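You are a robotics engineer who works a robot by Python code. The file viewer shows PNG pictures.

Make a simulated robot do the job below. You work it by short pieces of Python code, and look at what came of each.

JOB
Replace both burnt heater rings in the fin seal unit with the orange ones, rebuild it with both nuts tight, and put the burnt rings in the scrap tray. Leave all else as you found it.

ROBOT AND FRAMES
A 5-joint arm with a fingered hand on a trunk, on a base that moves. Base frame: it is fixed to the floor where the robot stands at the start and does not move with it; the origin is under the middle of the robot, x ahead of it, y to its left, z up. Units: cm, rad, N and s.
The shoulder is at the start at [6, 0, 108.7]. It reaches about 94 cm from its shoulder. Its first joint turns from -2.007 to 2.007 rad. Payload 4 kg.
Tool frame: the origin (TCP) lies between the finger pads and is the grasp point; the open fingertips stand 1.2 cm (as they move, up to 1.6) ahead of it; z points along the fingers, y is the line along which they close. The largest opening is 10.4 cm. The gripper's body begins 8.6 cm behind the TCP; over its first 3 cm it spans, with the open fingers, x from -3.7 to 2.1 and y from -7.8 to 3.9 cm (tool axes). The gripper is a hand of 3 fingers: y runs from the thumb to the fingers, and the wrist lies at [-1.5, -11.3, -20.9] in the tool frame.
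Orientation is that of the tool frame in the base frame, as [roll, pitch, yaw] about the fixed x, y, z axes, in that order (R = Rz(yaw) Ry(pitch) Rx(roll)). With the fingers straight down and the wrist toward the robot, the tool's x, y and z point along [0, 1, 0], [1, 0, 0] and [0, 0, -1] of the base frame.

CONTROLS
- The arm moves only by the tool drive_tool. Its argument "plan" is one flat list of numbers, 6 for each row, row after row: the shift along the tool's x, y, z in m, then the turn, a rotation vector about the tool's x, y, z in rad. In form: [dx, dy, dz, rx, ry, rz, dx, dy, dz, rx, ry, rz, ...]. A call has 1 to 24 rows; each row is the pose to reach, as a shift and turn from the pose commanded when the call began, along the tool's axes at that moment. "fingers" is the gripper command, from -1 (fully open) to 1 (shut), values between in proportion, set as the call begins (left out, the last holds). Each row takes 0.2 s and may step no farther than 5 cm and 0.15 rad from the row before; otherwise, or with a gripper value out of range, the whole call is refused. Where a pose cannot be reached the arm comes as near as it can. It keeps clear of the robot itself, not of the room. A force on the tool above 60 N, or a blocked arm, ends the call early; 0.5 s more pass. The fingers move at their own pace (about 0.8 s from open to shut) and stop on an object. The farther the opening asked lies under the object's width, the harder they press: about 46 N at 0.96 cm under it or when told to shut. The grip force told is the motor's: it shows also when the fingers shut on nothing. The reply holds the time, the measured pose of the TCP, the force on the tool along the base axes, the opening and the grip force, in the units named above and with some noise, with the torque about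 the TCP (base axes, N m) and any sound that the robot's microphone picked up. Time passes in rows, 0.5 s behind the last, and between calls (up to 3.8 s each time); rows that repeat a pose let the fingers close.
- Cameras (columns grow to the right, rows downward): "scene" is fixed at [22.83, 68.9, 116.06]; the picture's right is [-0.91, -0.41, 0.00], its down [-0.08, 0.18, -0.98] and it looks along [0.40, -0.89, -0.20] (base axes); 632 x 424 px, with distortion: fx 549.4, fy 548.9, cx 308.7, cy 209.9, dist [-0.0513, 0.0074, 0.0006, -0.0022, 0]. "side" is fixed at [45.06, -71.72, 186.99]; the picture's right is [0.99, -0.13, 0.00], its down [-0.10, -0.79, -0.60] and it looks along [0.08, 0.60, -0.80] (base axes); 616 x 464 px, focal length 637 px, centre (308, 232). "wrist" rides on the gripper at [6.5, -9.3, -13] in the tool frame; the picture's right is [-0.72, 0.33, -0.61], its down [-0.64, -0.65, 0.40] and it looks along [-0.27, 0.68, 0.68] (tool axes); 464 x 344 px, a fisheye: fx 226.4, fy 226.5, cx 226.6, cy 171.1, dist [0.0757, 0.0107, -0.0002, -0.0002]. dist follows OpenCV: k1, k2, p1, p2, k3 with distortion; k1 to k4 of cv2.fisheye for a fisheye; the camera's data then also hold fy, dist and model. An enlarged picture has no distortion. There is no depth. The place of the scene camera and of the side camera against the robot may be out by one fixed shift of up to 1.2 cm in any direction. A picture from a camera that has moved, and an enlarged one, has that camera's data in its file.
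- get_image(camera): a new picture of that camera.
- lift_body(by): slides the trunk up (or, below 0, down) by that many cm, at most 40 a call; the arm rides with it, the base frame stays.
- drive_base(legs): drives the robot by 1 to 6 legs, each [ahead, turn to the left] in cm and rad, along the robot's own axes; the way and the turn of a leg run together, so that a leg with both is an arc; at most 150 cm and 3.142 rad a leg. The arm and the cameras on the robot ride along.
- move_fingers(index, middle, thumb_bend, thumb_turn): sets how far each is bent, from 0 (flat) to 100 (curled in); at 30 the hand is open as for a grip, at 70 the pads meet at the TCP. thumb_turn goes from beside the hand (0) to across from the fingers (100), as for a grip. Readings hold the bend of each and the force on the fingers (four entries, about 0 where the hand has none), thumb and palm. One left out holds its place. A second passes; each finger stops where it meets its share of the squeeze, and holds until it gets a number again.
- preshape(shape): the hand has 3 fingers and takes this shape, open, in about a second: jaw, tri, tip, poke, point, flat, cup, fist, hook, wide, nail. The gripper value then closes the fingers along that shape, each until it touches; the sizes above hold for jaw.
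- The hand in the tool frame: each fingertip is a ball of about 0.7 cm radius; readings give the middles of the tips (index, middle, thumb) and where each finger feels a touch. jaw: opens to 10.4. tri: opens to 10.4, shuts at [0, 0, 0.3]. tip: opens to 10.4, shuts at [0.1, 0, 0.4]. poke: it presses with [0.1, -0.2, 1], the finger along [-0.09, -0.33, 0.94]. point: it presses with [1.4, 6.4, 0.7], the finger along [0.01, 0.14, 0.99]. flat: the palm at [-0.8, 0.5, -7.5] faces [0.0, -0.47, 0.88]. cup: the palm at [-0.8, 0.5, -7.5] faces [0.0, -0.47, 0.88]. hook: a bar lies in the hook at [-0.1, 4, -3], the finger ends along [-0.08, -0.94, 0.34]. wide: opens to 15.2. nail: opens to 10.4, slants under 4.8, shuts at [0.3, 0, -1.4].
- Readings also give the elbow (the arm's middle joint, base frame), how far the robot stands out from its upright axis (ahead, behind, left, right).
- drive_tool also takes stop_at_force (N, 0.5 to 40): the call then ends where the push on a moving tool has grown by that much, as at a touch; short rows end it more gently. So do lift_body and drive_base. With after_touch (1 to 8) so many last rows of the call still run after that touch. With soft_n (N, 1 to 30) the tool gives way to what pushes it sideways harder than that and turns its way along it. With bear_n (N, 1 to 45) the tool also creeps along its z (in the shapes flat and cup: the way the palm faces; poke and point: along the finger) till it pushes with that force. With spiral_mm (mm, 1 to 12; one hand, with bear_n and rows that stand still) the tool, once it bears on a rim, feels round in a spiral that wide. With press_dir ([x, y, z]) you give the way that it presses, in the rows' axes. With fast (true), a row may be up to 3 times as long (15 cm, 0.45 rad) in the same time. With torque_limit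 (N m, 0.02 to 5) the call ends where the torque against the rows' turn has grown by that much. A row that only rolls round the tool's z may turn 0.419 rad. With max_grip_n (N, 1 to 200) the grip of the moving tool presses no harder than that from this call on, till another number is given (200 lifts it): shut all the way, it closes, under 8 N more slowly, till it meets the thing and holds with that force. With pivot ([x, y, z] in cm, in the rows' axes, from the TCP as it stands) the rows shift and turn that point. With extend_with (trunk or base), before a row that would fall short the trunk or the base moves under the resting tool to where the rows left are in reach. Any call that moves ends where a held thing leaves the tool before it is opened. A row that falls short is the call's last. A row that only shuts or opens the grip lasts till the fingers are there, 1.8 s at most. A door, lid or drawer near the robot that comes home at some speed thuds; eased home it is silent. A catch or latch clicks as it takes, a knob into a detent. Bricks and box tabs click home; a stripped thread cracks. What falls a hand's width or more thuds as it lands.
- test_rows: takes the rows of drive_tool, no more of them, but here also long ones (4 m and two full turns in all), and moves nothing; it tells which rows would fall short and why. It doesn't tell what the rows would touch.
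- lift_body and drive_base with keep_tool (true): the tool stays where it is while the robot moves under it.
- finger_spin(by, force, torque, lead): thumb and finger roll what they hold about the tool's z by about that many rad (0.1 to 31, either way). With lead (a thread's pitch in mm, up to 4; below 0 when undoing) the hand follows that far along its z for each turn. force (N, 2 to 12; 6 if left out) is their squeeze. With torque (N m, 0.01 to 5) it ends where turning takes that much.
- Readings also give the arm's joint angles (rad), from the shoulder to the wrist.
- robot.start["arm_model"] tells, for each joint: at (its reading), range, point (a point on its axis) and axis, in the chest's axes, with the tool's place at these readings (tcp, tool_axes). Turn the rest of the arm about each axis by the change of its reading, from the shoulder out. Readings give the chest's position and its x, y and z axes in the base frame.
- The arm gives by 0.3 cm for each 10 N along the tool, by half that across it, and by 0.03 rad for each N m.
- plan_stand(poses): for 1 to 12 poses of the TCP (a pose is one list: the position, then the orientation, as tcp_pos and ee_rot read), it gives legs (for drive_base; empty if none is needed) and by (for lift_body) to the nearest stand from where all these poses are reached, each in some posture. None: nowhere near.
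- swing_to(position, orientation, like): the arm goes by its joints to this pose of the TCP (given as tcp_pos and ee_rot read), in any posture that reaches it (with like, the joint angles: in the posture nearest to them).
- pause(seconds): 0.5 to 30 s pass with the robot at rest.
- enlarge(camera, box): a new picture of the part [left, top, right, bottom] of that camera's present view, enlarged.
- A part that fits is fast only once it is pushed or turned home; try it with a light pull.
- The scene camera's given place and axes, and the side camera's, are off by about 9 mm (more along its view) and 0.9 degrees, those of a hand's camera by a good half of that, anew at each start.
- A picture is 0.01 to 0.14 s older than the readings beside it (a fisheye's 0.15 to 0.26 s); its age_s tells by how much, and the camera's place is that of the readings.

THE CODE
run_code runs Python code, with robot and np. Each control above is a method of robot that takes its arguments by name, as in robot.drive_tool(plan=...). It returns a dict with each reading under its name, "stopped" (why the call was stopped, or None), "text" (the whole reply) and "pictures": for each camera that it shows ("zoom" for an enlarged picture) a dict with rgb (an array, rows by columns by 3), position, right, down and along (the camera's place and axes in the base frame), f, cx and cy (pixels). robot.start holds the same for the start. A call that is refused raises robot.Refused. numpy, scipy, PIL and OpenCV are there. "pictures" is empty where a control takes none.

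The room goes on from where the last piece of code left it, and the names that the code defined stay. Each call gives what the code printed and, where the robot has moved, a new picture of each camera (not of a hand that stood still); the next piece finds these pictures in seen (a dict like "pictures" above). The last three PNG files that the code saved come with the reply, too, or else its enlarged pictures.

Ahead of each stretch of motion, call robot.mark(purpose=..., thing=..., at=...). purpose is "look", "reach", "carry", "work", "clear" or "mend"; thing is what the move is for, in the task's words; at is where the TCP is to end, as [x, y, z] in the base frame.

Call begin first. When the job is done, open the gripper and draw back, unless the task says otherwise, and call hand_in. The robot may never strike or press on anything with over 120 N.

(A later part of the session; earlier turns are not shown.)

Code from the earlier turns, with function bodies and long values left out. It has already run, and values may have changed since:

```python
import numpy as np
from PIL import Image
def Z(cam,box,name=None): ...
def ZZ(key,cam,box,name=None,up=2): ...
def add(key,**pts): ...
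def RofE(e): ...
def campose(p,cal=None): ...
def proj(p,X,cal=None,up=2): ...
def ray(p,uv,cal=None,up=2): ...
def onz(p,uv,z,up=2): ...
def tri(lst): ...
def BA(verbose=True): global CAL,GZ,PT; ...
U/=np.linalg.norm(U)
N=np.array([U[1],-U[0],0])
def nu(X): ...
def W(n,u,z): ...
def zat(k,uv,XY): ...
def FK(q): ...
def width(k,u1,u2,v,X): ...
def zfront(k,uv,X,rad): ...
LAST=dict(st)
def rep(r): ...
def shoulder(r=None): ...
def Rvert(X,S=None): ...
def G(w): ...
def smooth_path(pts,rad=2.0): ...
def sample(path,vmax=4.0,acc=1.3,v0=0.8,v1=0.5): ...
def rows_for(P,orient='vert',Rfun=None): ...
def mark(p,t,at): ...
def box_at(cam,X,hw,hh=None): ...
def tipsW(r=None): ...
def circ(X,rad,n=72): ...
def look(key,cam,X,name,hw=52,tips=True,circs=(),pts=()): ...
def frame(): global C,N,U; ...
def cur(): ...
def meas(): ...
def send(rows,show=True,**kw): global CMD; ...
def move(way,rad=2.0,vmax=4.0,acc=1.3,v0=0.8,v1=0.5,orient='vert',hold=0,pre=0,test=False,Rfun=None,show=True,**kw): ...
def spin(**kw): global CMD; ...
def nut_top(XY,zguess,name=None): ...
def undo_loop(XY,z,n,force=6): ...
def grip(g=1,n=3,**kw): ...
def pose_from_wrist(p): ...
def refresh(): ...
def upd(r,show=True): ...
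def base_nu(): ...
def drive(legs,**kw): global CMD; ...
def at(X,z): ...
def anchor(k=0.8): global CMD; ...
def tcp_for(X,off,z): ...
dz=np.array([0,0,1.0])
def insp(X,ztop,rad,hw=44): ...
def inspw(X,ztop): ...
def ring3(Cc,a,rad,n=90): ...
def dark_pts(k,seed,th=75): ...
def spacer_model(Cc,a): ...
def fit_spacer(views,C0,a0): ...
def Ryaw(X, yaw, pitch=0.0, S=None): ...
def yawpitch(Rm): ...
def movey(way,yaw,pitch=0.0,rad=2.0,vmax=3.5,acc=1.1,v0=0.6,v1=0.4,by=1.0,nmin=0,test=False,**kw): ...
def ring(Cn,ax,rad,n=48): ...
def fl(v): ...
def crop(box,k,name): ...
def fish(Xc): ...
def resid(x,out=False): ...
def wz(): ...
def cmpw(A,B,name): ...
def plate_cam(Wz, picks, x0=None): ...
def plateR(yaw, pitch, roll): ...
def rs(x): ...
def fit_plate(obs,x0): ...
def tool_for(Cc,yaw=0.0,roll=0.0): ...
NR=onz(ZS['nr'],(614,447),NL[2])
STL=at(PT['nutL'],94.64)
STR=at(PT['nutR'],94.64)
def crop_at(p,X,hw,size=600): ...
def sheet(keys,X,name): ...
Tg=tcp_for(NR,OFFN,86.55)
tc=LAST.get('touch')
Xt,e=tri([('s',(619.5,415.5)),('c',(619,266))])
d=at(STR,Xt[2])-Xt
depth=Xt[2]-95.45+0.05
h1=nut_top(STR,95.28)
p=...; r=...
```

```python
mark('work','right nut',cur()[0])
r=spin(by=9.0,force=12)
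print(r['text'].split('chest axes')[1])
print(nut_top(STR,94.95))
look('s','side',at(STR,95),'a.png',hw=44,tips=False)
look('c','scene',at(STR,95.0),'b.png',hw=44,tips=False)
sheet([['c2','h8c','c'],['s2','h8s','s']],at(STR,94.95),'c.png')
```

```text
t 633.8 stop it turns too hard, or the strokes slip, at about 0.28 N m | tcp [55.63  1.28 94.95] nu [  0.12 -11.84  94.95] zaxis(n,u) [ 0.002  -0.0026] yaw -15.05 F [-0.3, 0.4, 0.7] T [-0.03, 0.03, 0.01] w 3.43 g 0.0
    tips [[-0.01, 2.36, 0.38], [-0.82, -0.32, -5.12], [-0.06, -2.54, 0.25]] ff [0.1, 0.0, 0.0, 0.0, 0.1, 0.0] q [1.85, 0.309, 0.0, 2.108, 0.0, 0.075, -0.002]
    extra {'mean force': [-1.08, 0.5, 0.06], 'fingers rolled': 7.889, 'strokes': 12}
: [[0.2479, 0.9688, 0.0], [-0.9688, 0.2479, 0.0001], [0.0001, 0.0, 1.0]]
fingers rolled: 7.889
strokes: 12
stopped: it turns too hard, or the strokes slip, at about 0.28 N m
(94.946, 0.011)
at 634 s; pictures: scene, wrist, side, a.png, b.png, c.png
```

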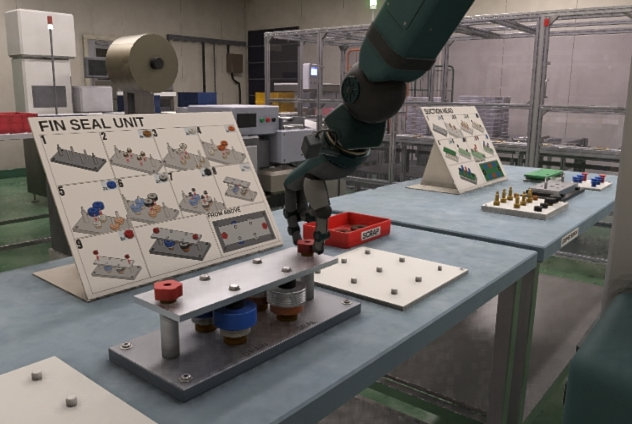

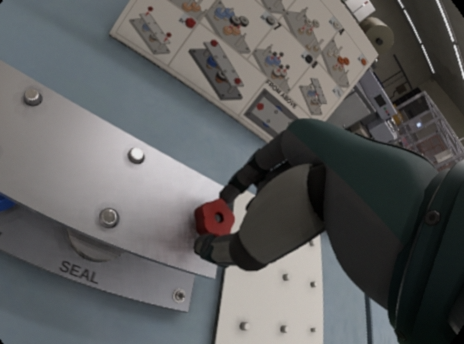

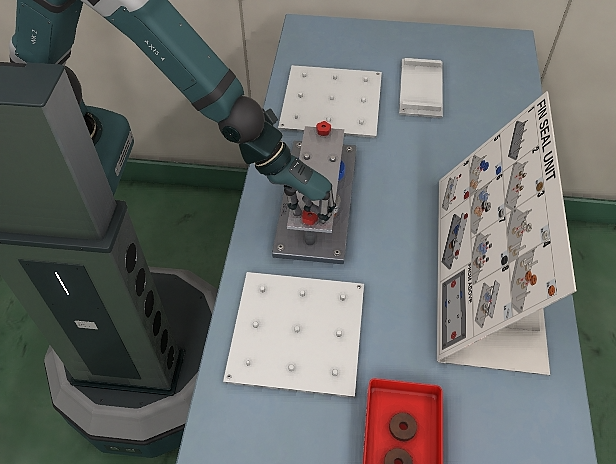

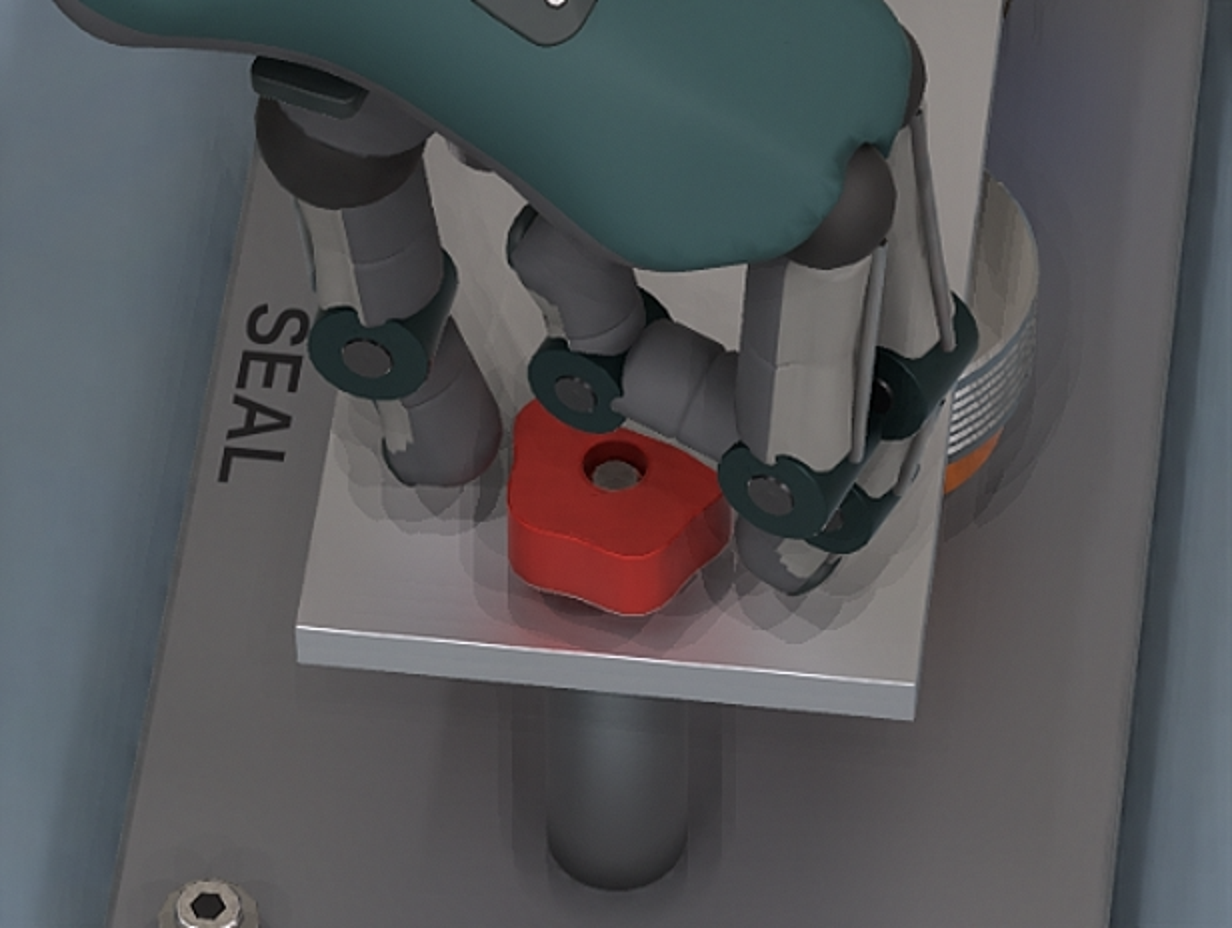

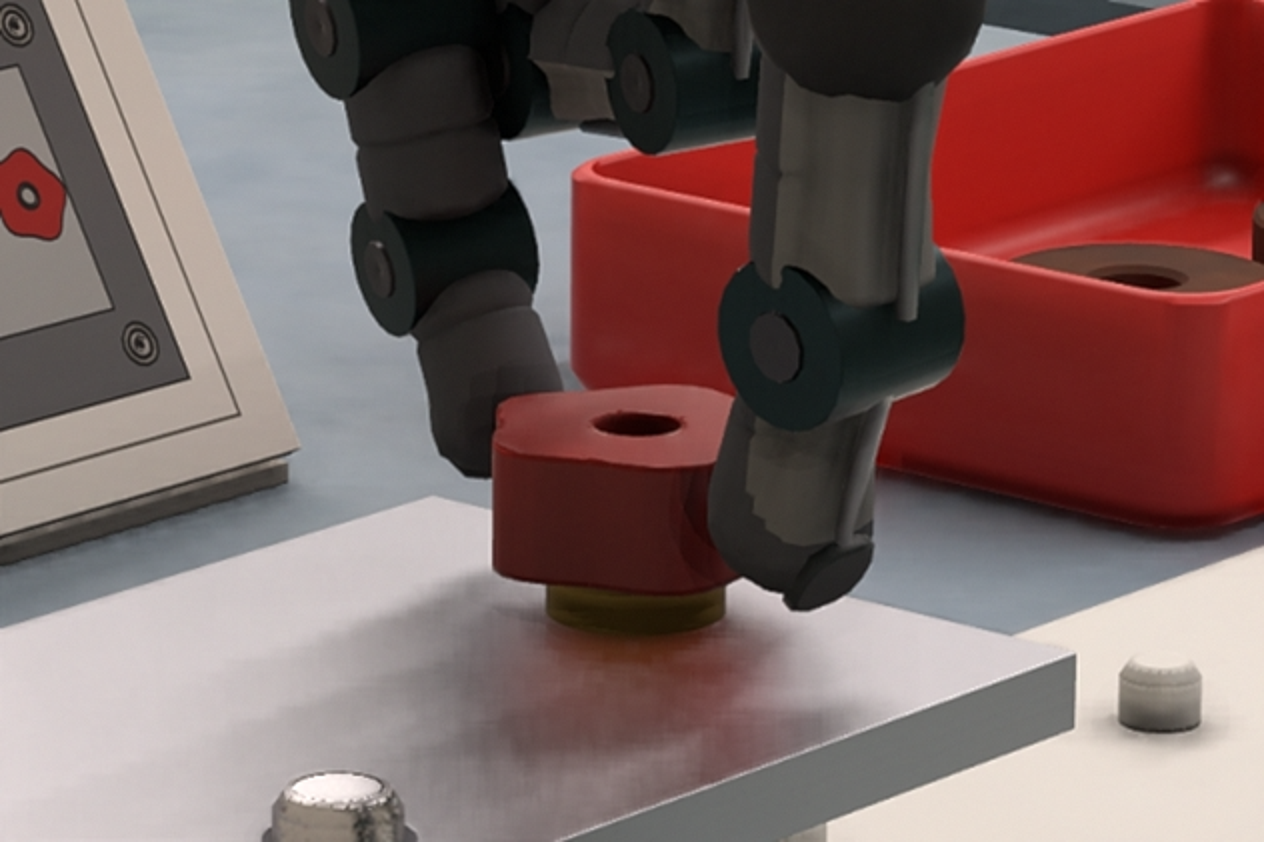

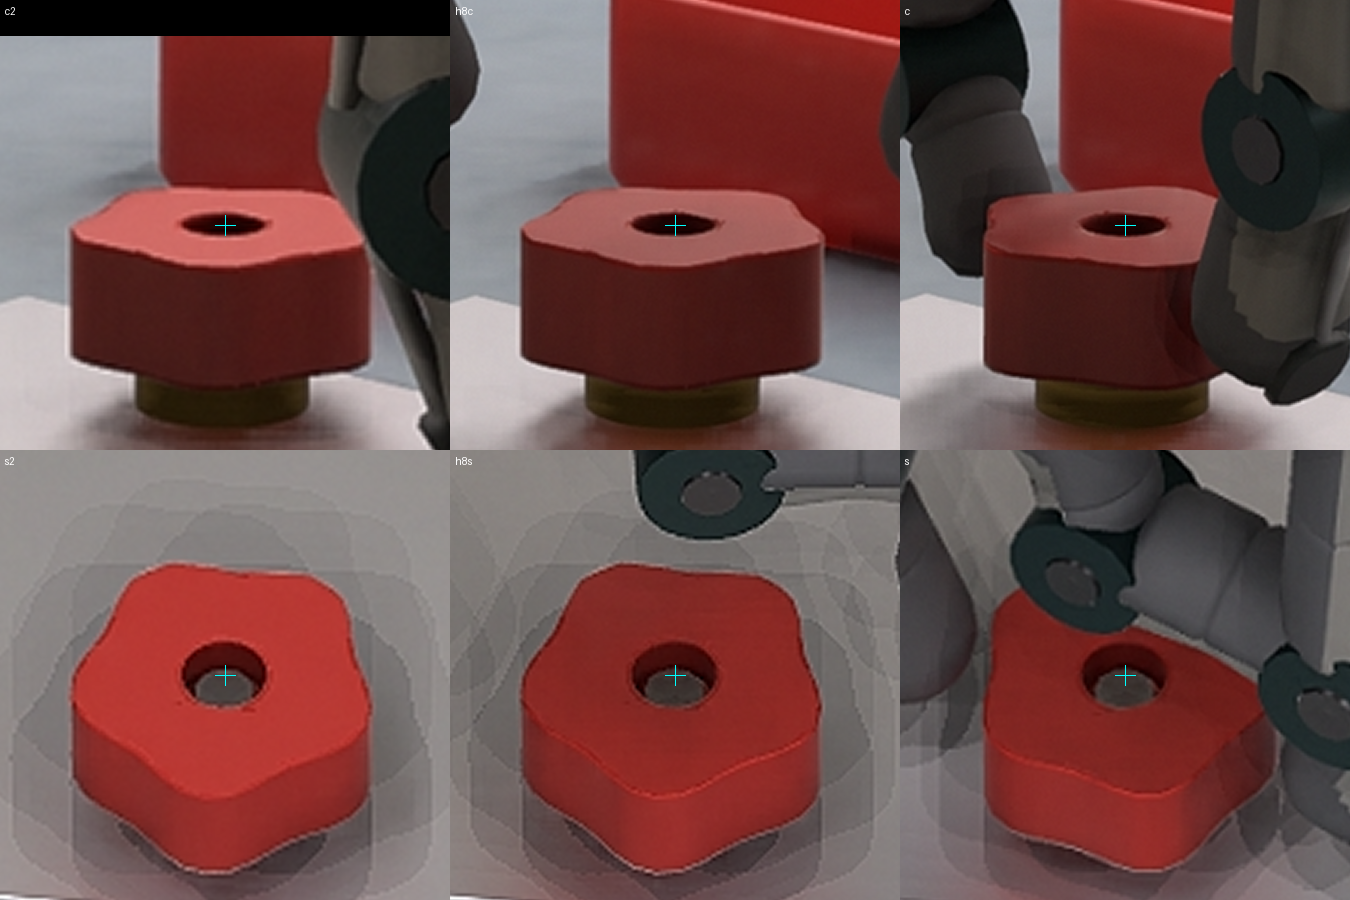

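```python
p,_=cur()
T=W(-10.0,-14.0,107.0)
mark('clear','right nut',T)
r=move([at(p,101.0),T],rad=3.0,vmax=3.0,acc=0.7,v0=0.5,v1=0.5,fingers=-1,pre=1)
print(nut_top(STL,94.95),nut_top(STR,94.95))
look('fc','scene',W(0,0,90),'a.png',hw=135,tips=False)
look('fs','side',W(3,0,90),'b.png',hw=110,tips=False)
ZZ('ft','side',[345,365,477,464],'c.png')
```

```text
t 641.1 stop None | tcp [ 45.11   2.   107.18] nu [-10.23 -13.9  107.18] zaxis(n,u) [ 0.0069 -0.0006] yaw -21.64 F [-0.2, 0.9, 0.3] T [0.01, 0.03, 0.01] w 9.93 g 0.0
    tips [[-0.05, 5.91, 0.18], [-0.86, -0.32, -4.85], [0.08, -6.01, 0.2]] ff [0.0, 0.0, 0.0, 0.0, 0.0, 0.1] q [1.96, -0.157, 0.0, 2.262, 0.0, 0.387, 0.003]
    extra {"joints allow a turn about the tool's z of": [0.0, 0.0]}
    meas-cmd (n,u,z) [-0.23  0.1   0.18] rot [-0.0066  0.002   0.0009]
(94.937, 0.01) (94.943, 0.003)
at 641 s; pictures: scene, wrist, side, a.png, b.png, c.png
```

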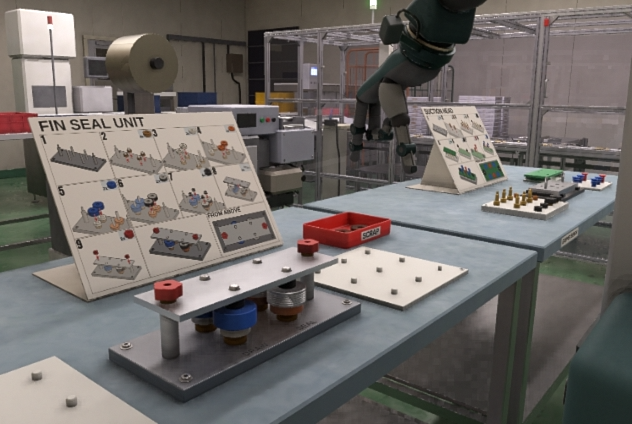

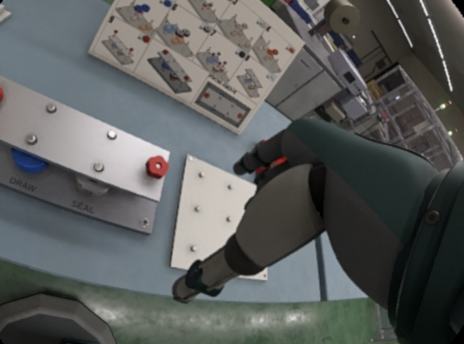

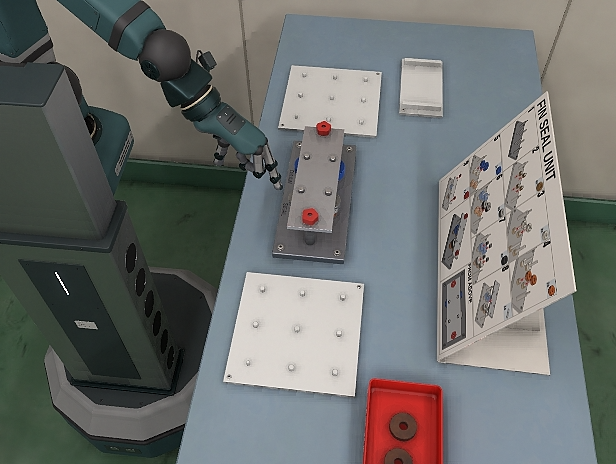

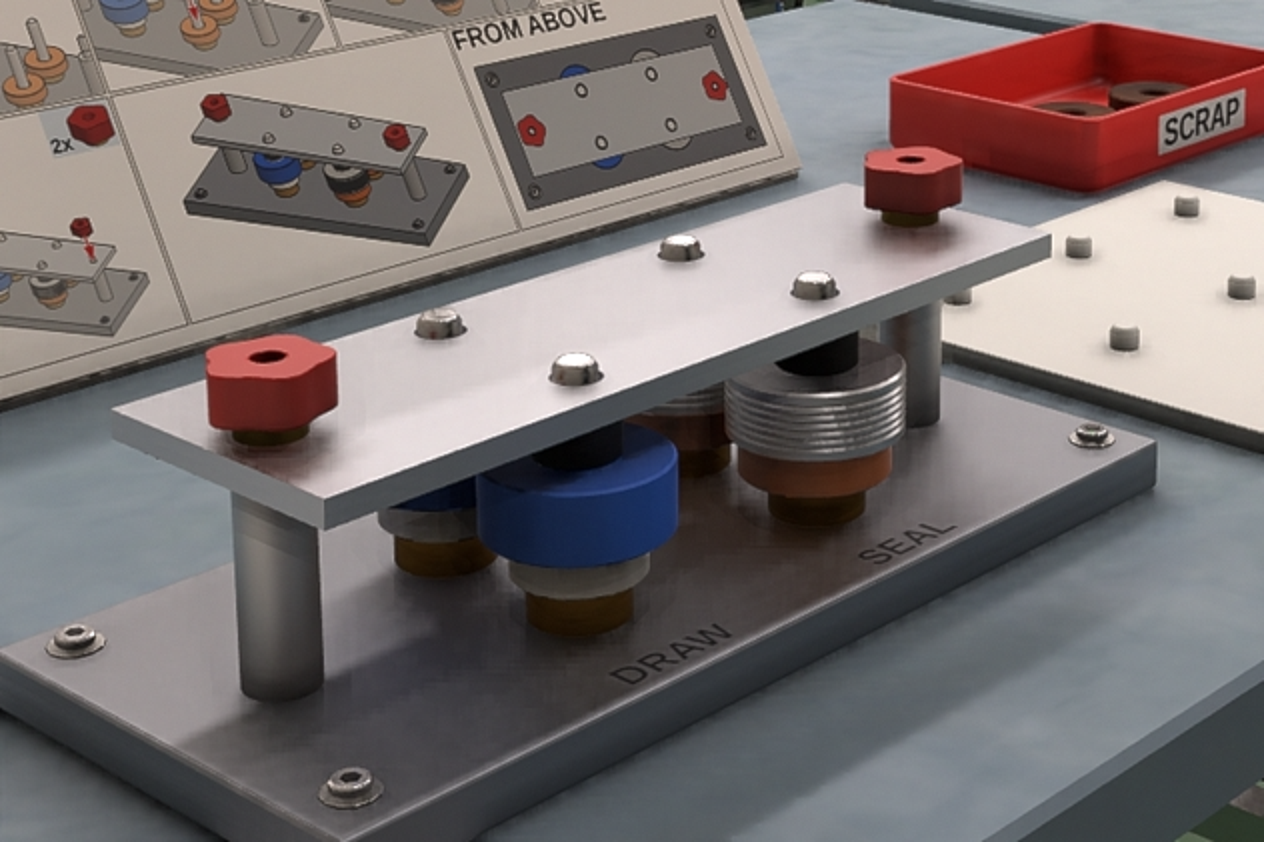

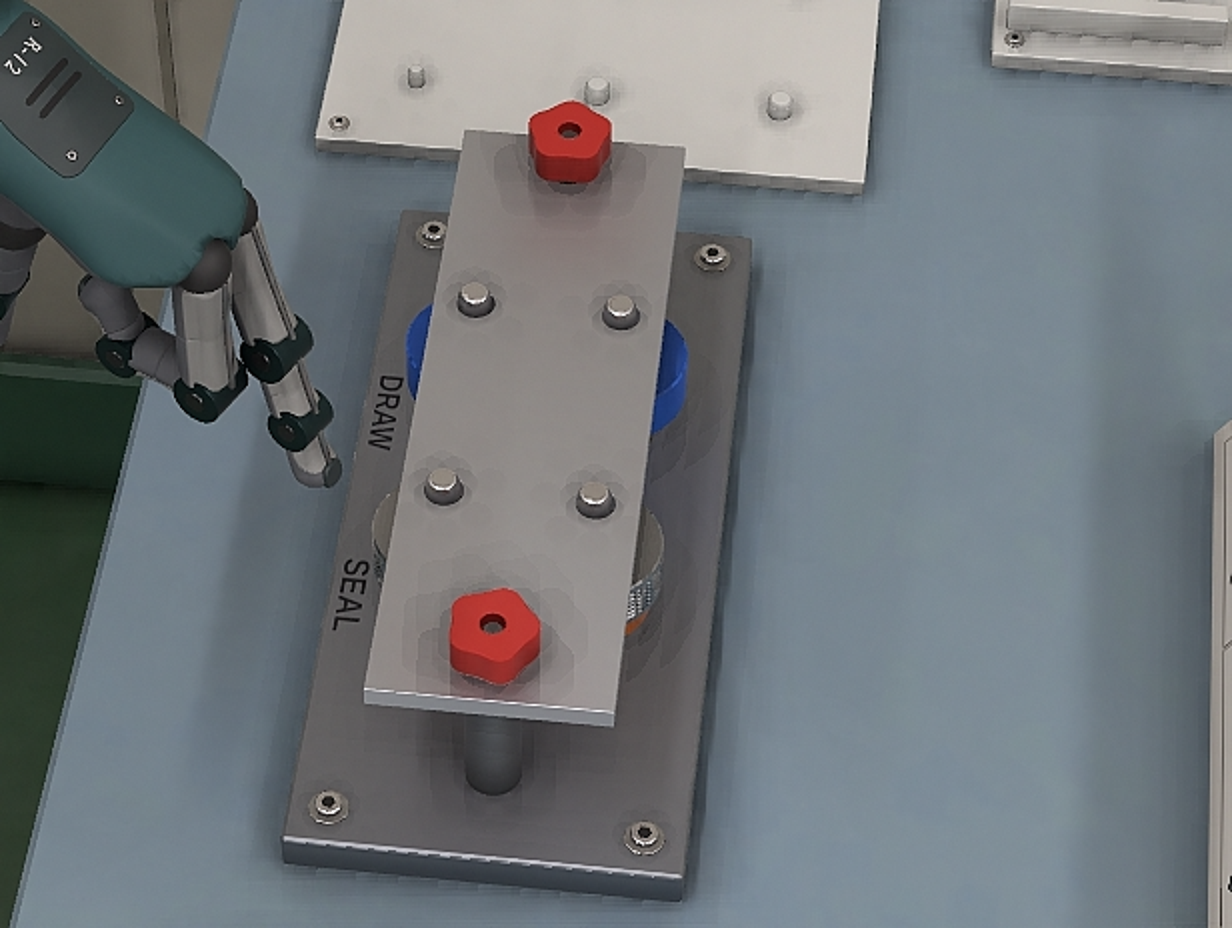

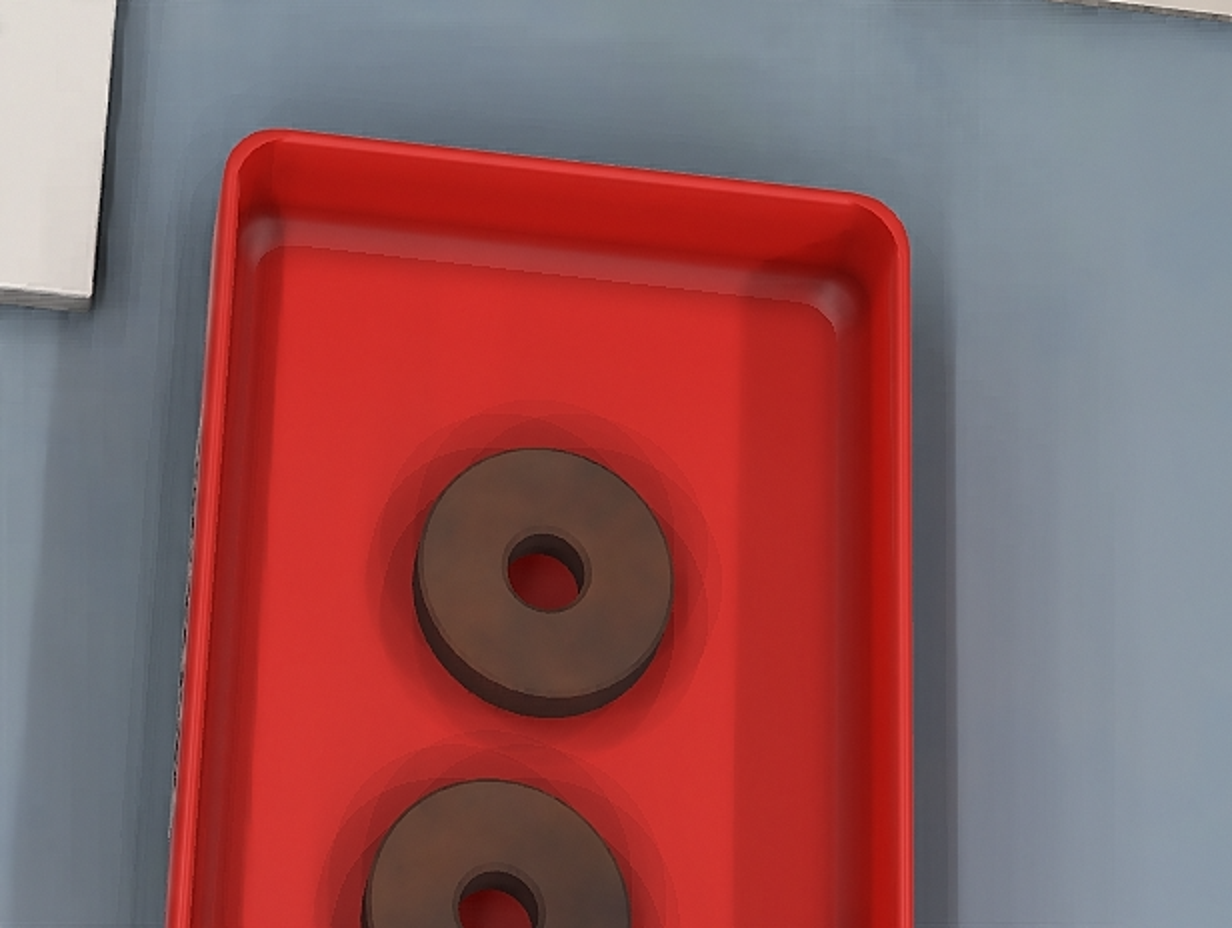

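```python
for cam,nm in (('side','a.png'),('scene','b.png')):
    a=robot.start['pictures'][cam]['rgb']; b=robot.get_image(camera=cam)['pictures'][cam]['rgb']
    Image.fromarray(np.hstack([a,b])).save(nm)
```

```text
at 641 s; pictures: a.png, b.png
```

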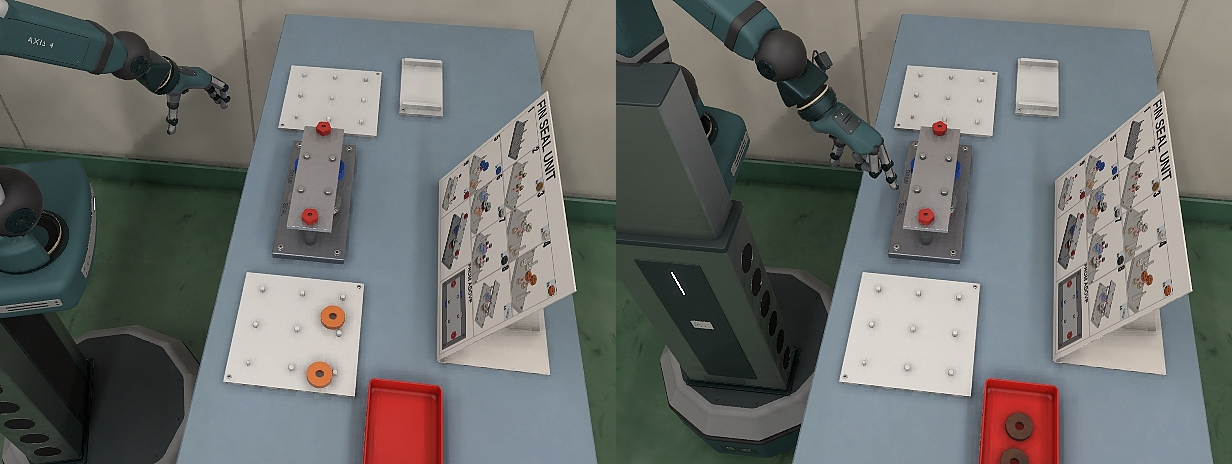

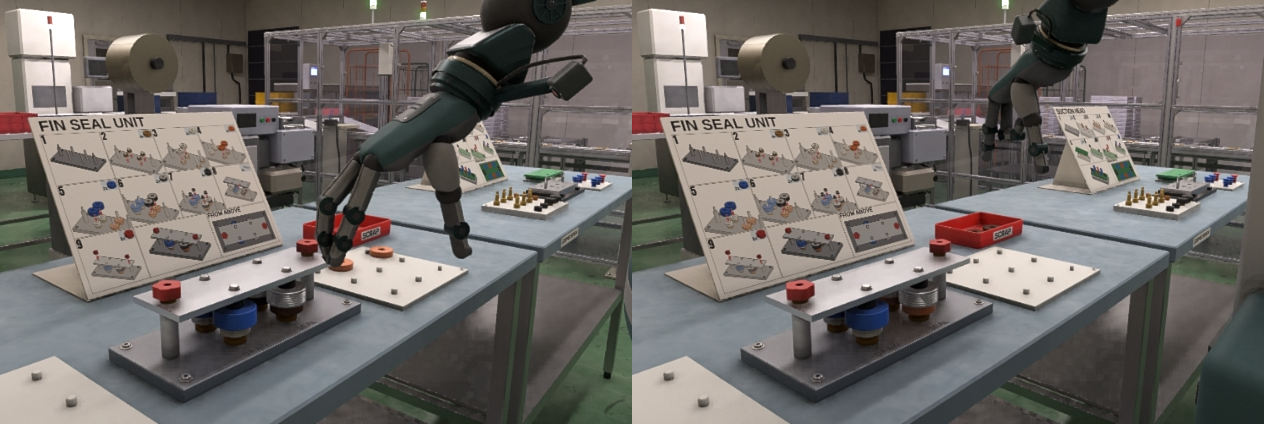

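Request:
hand_in()

```text
Handed in.
```

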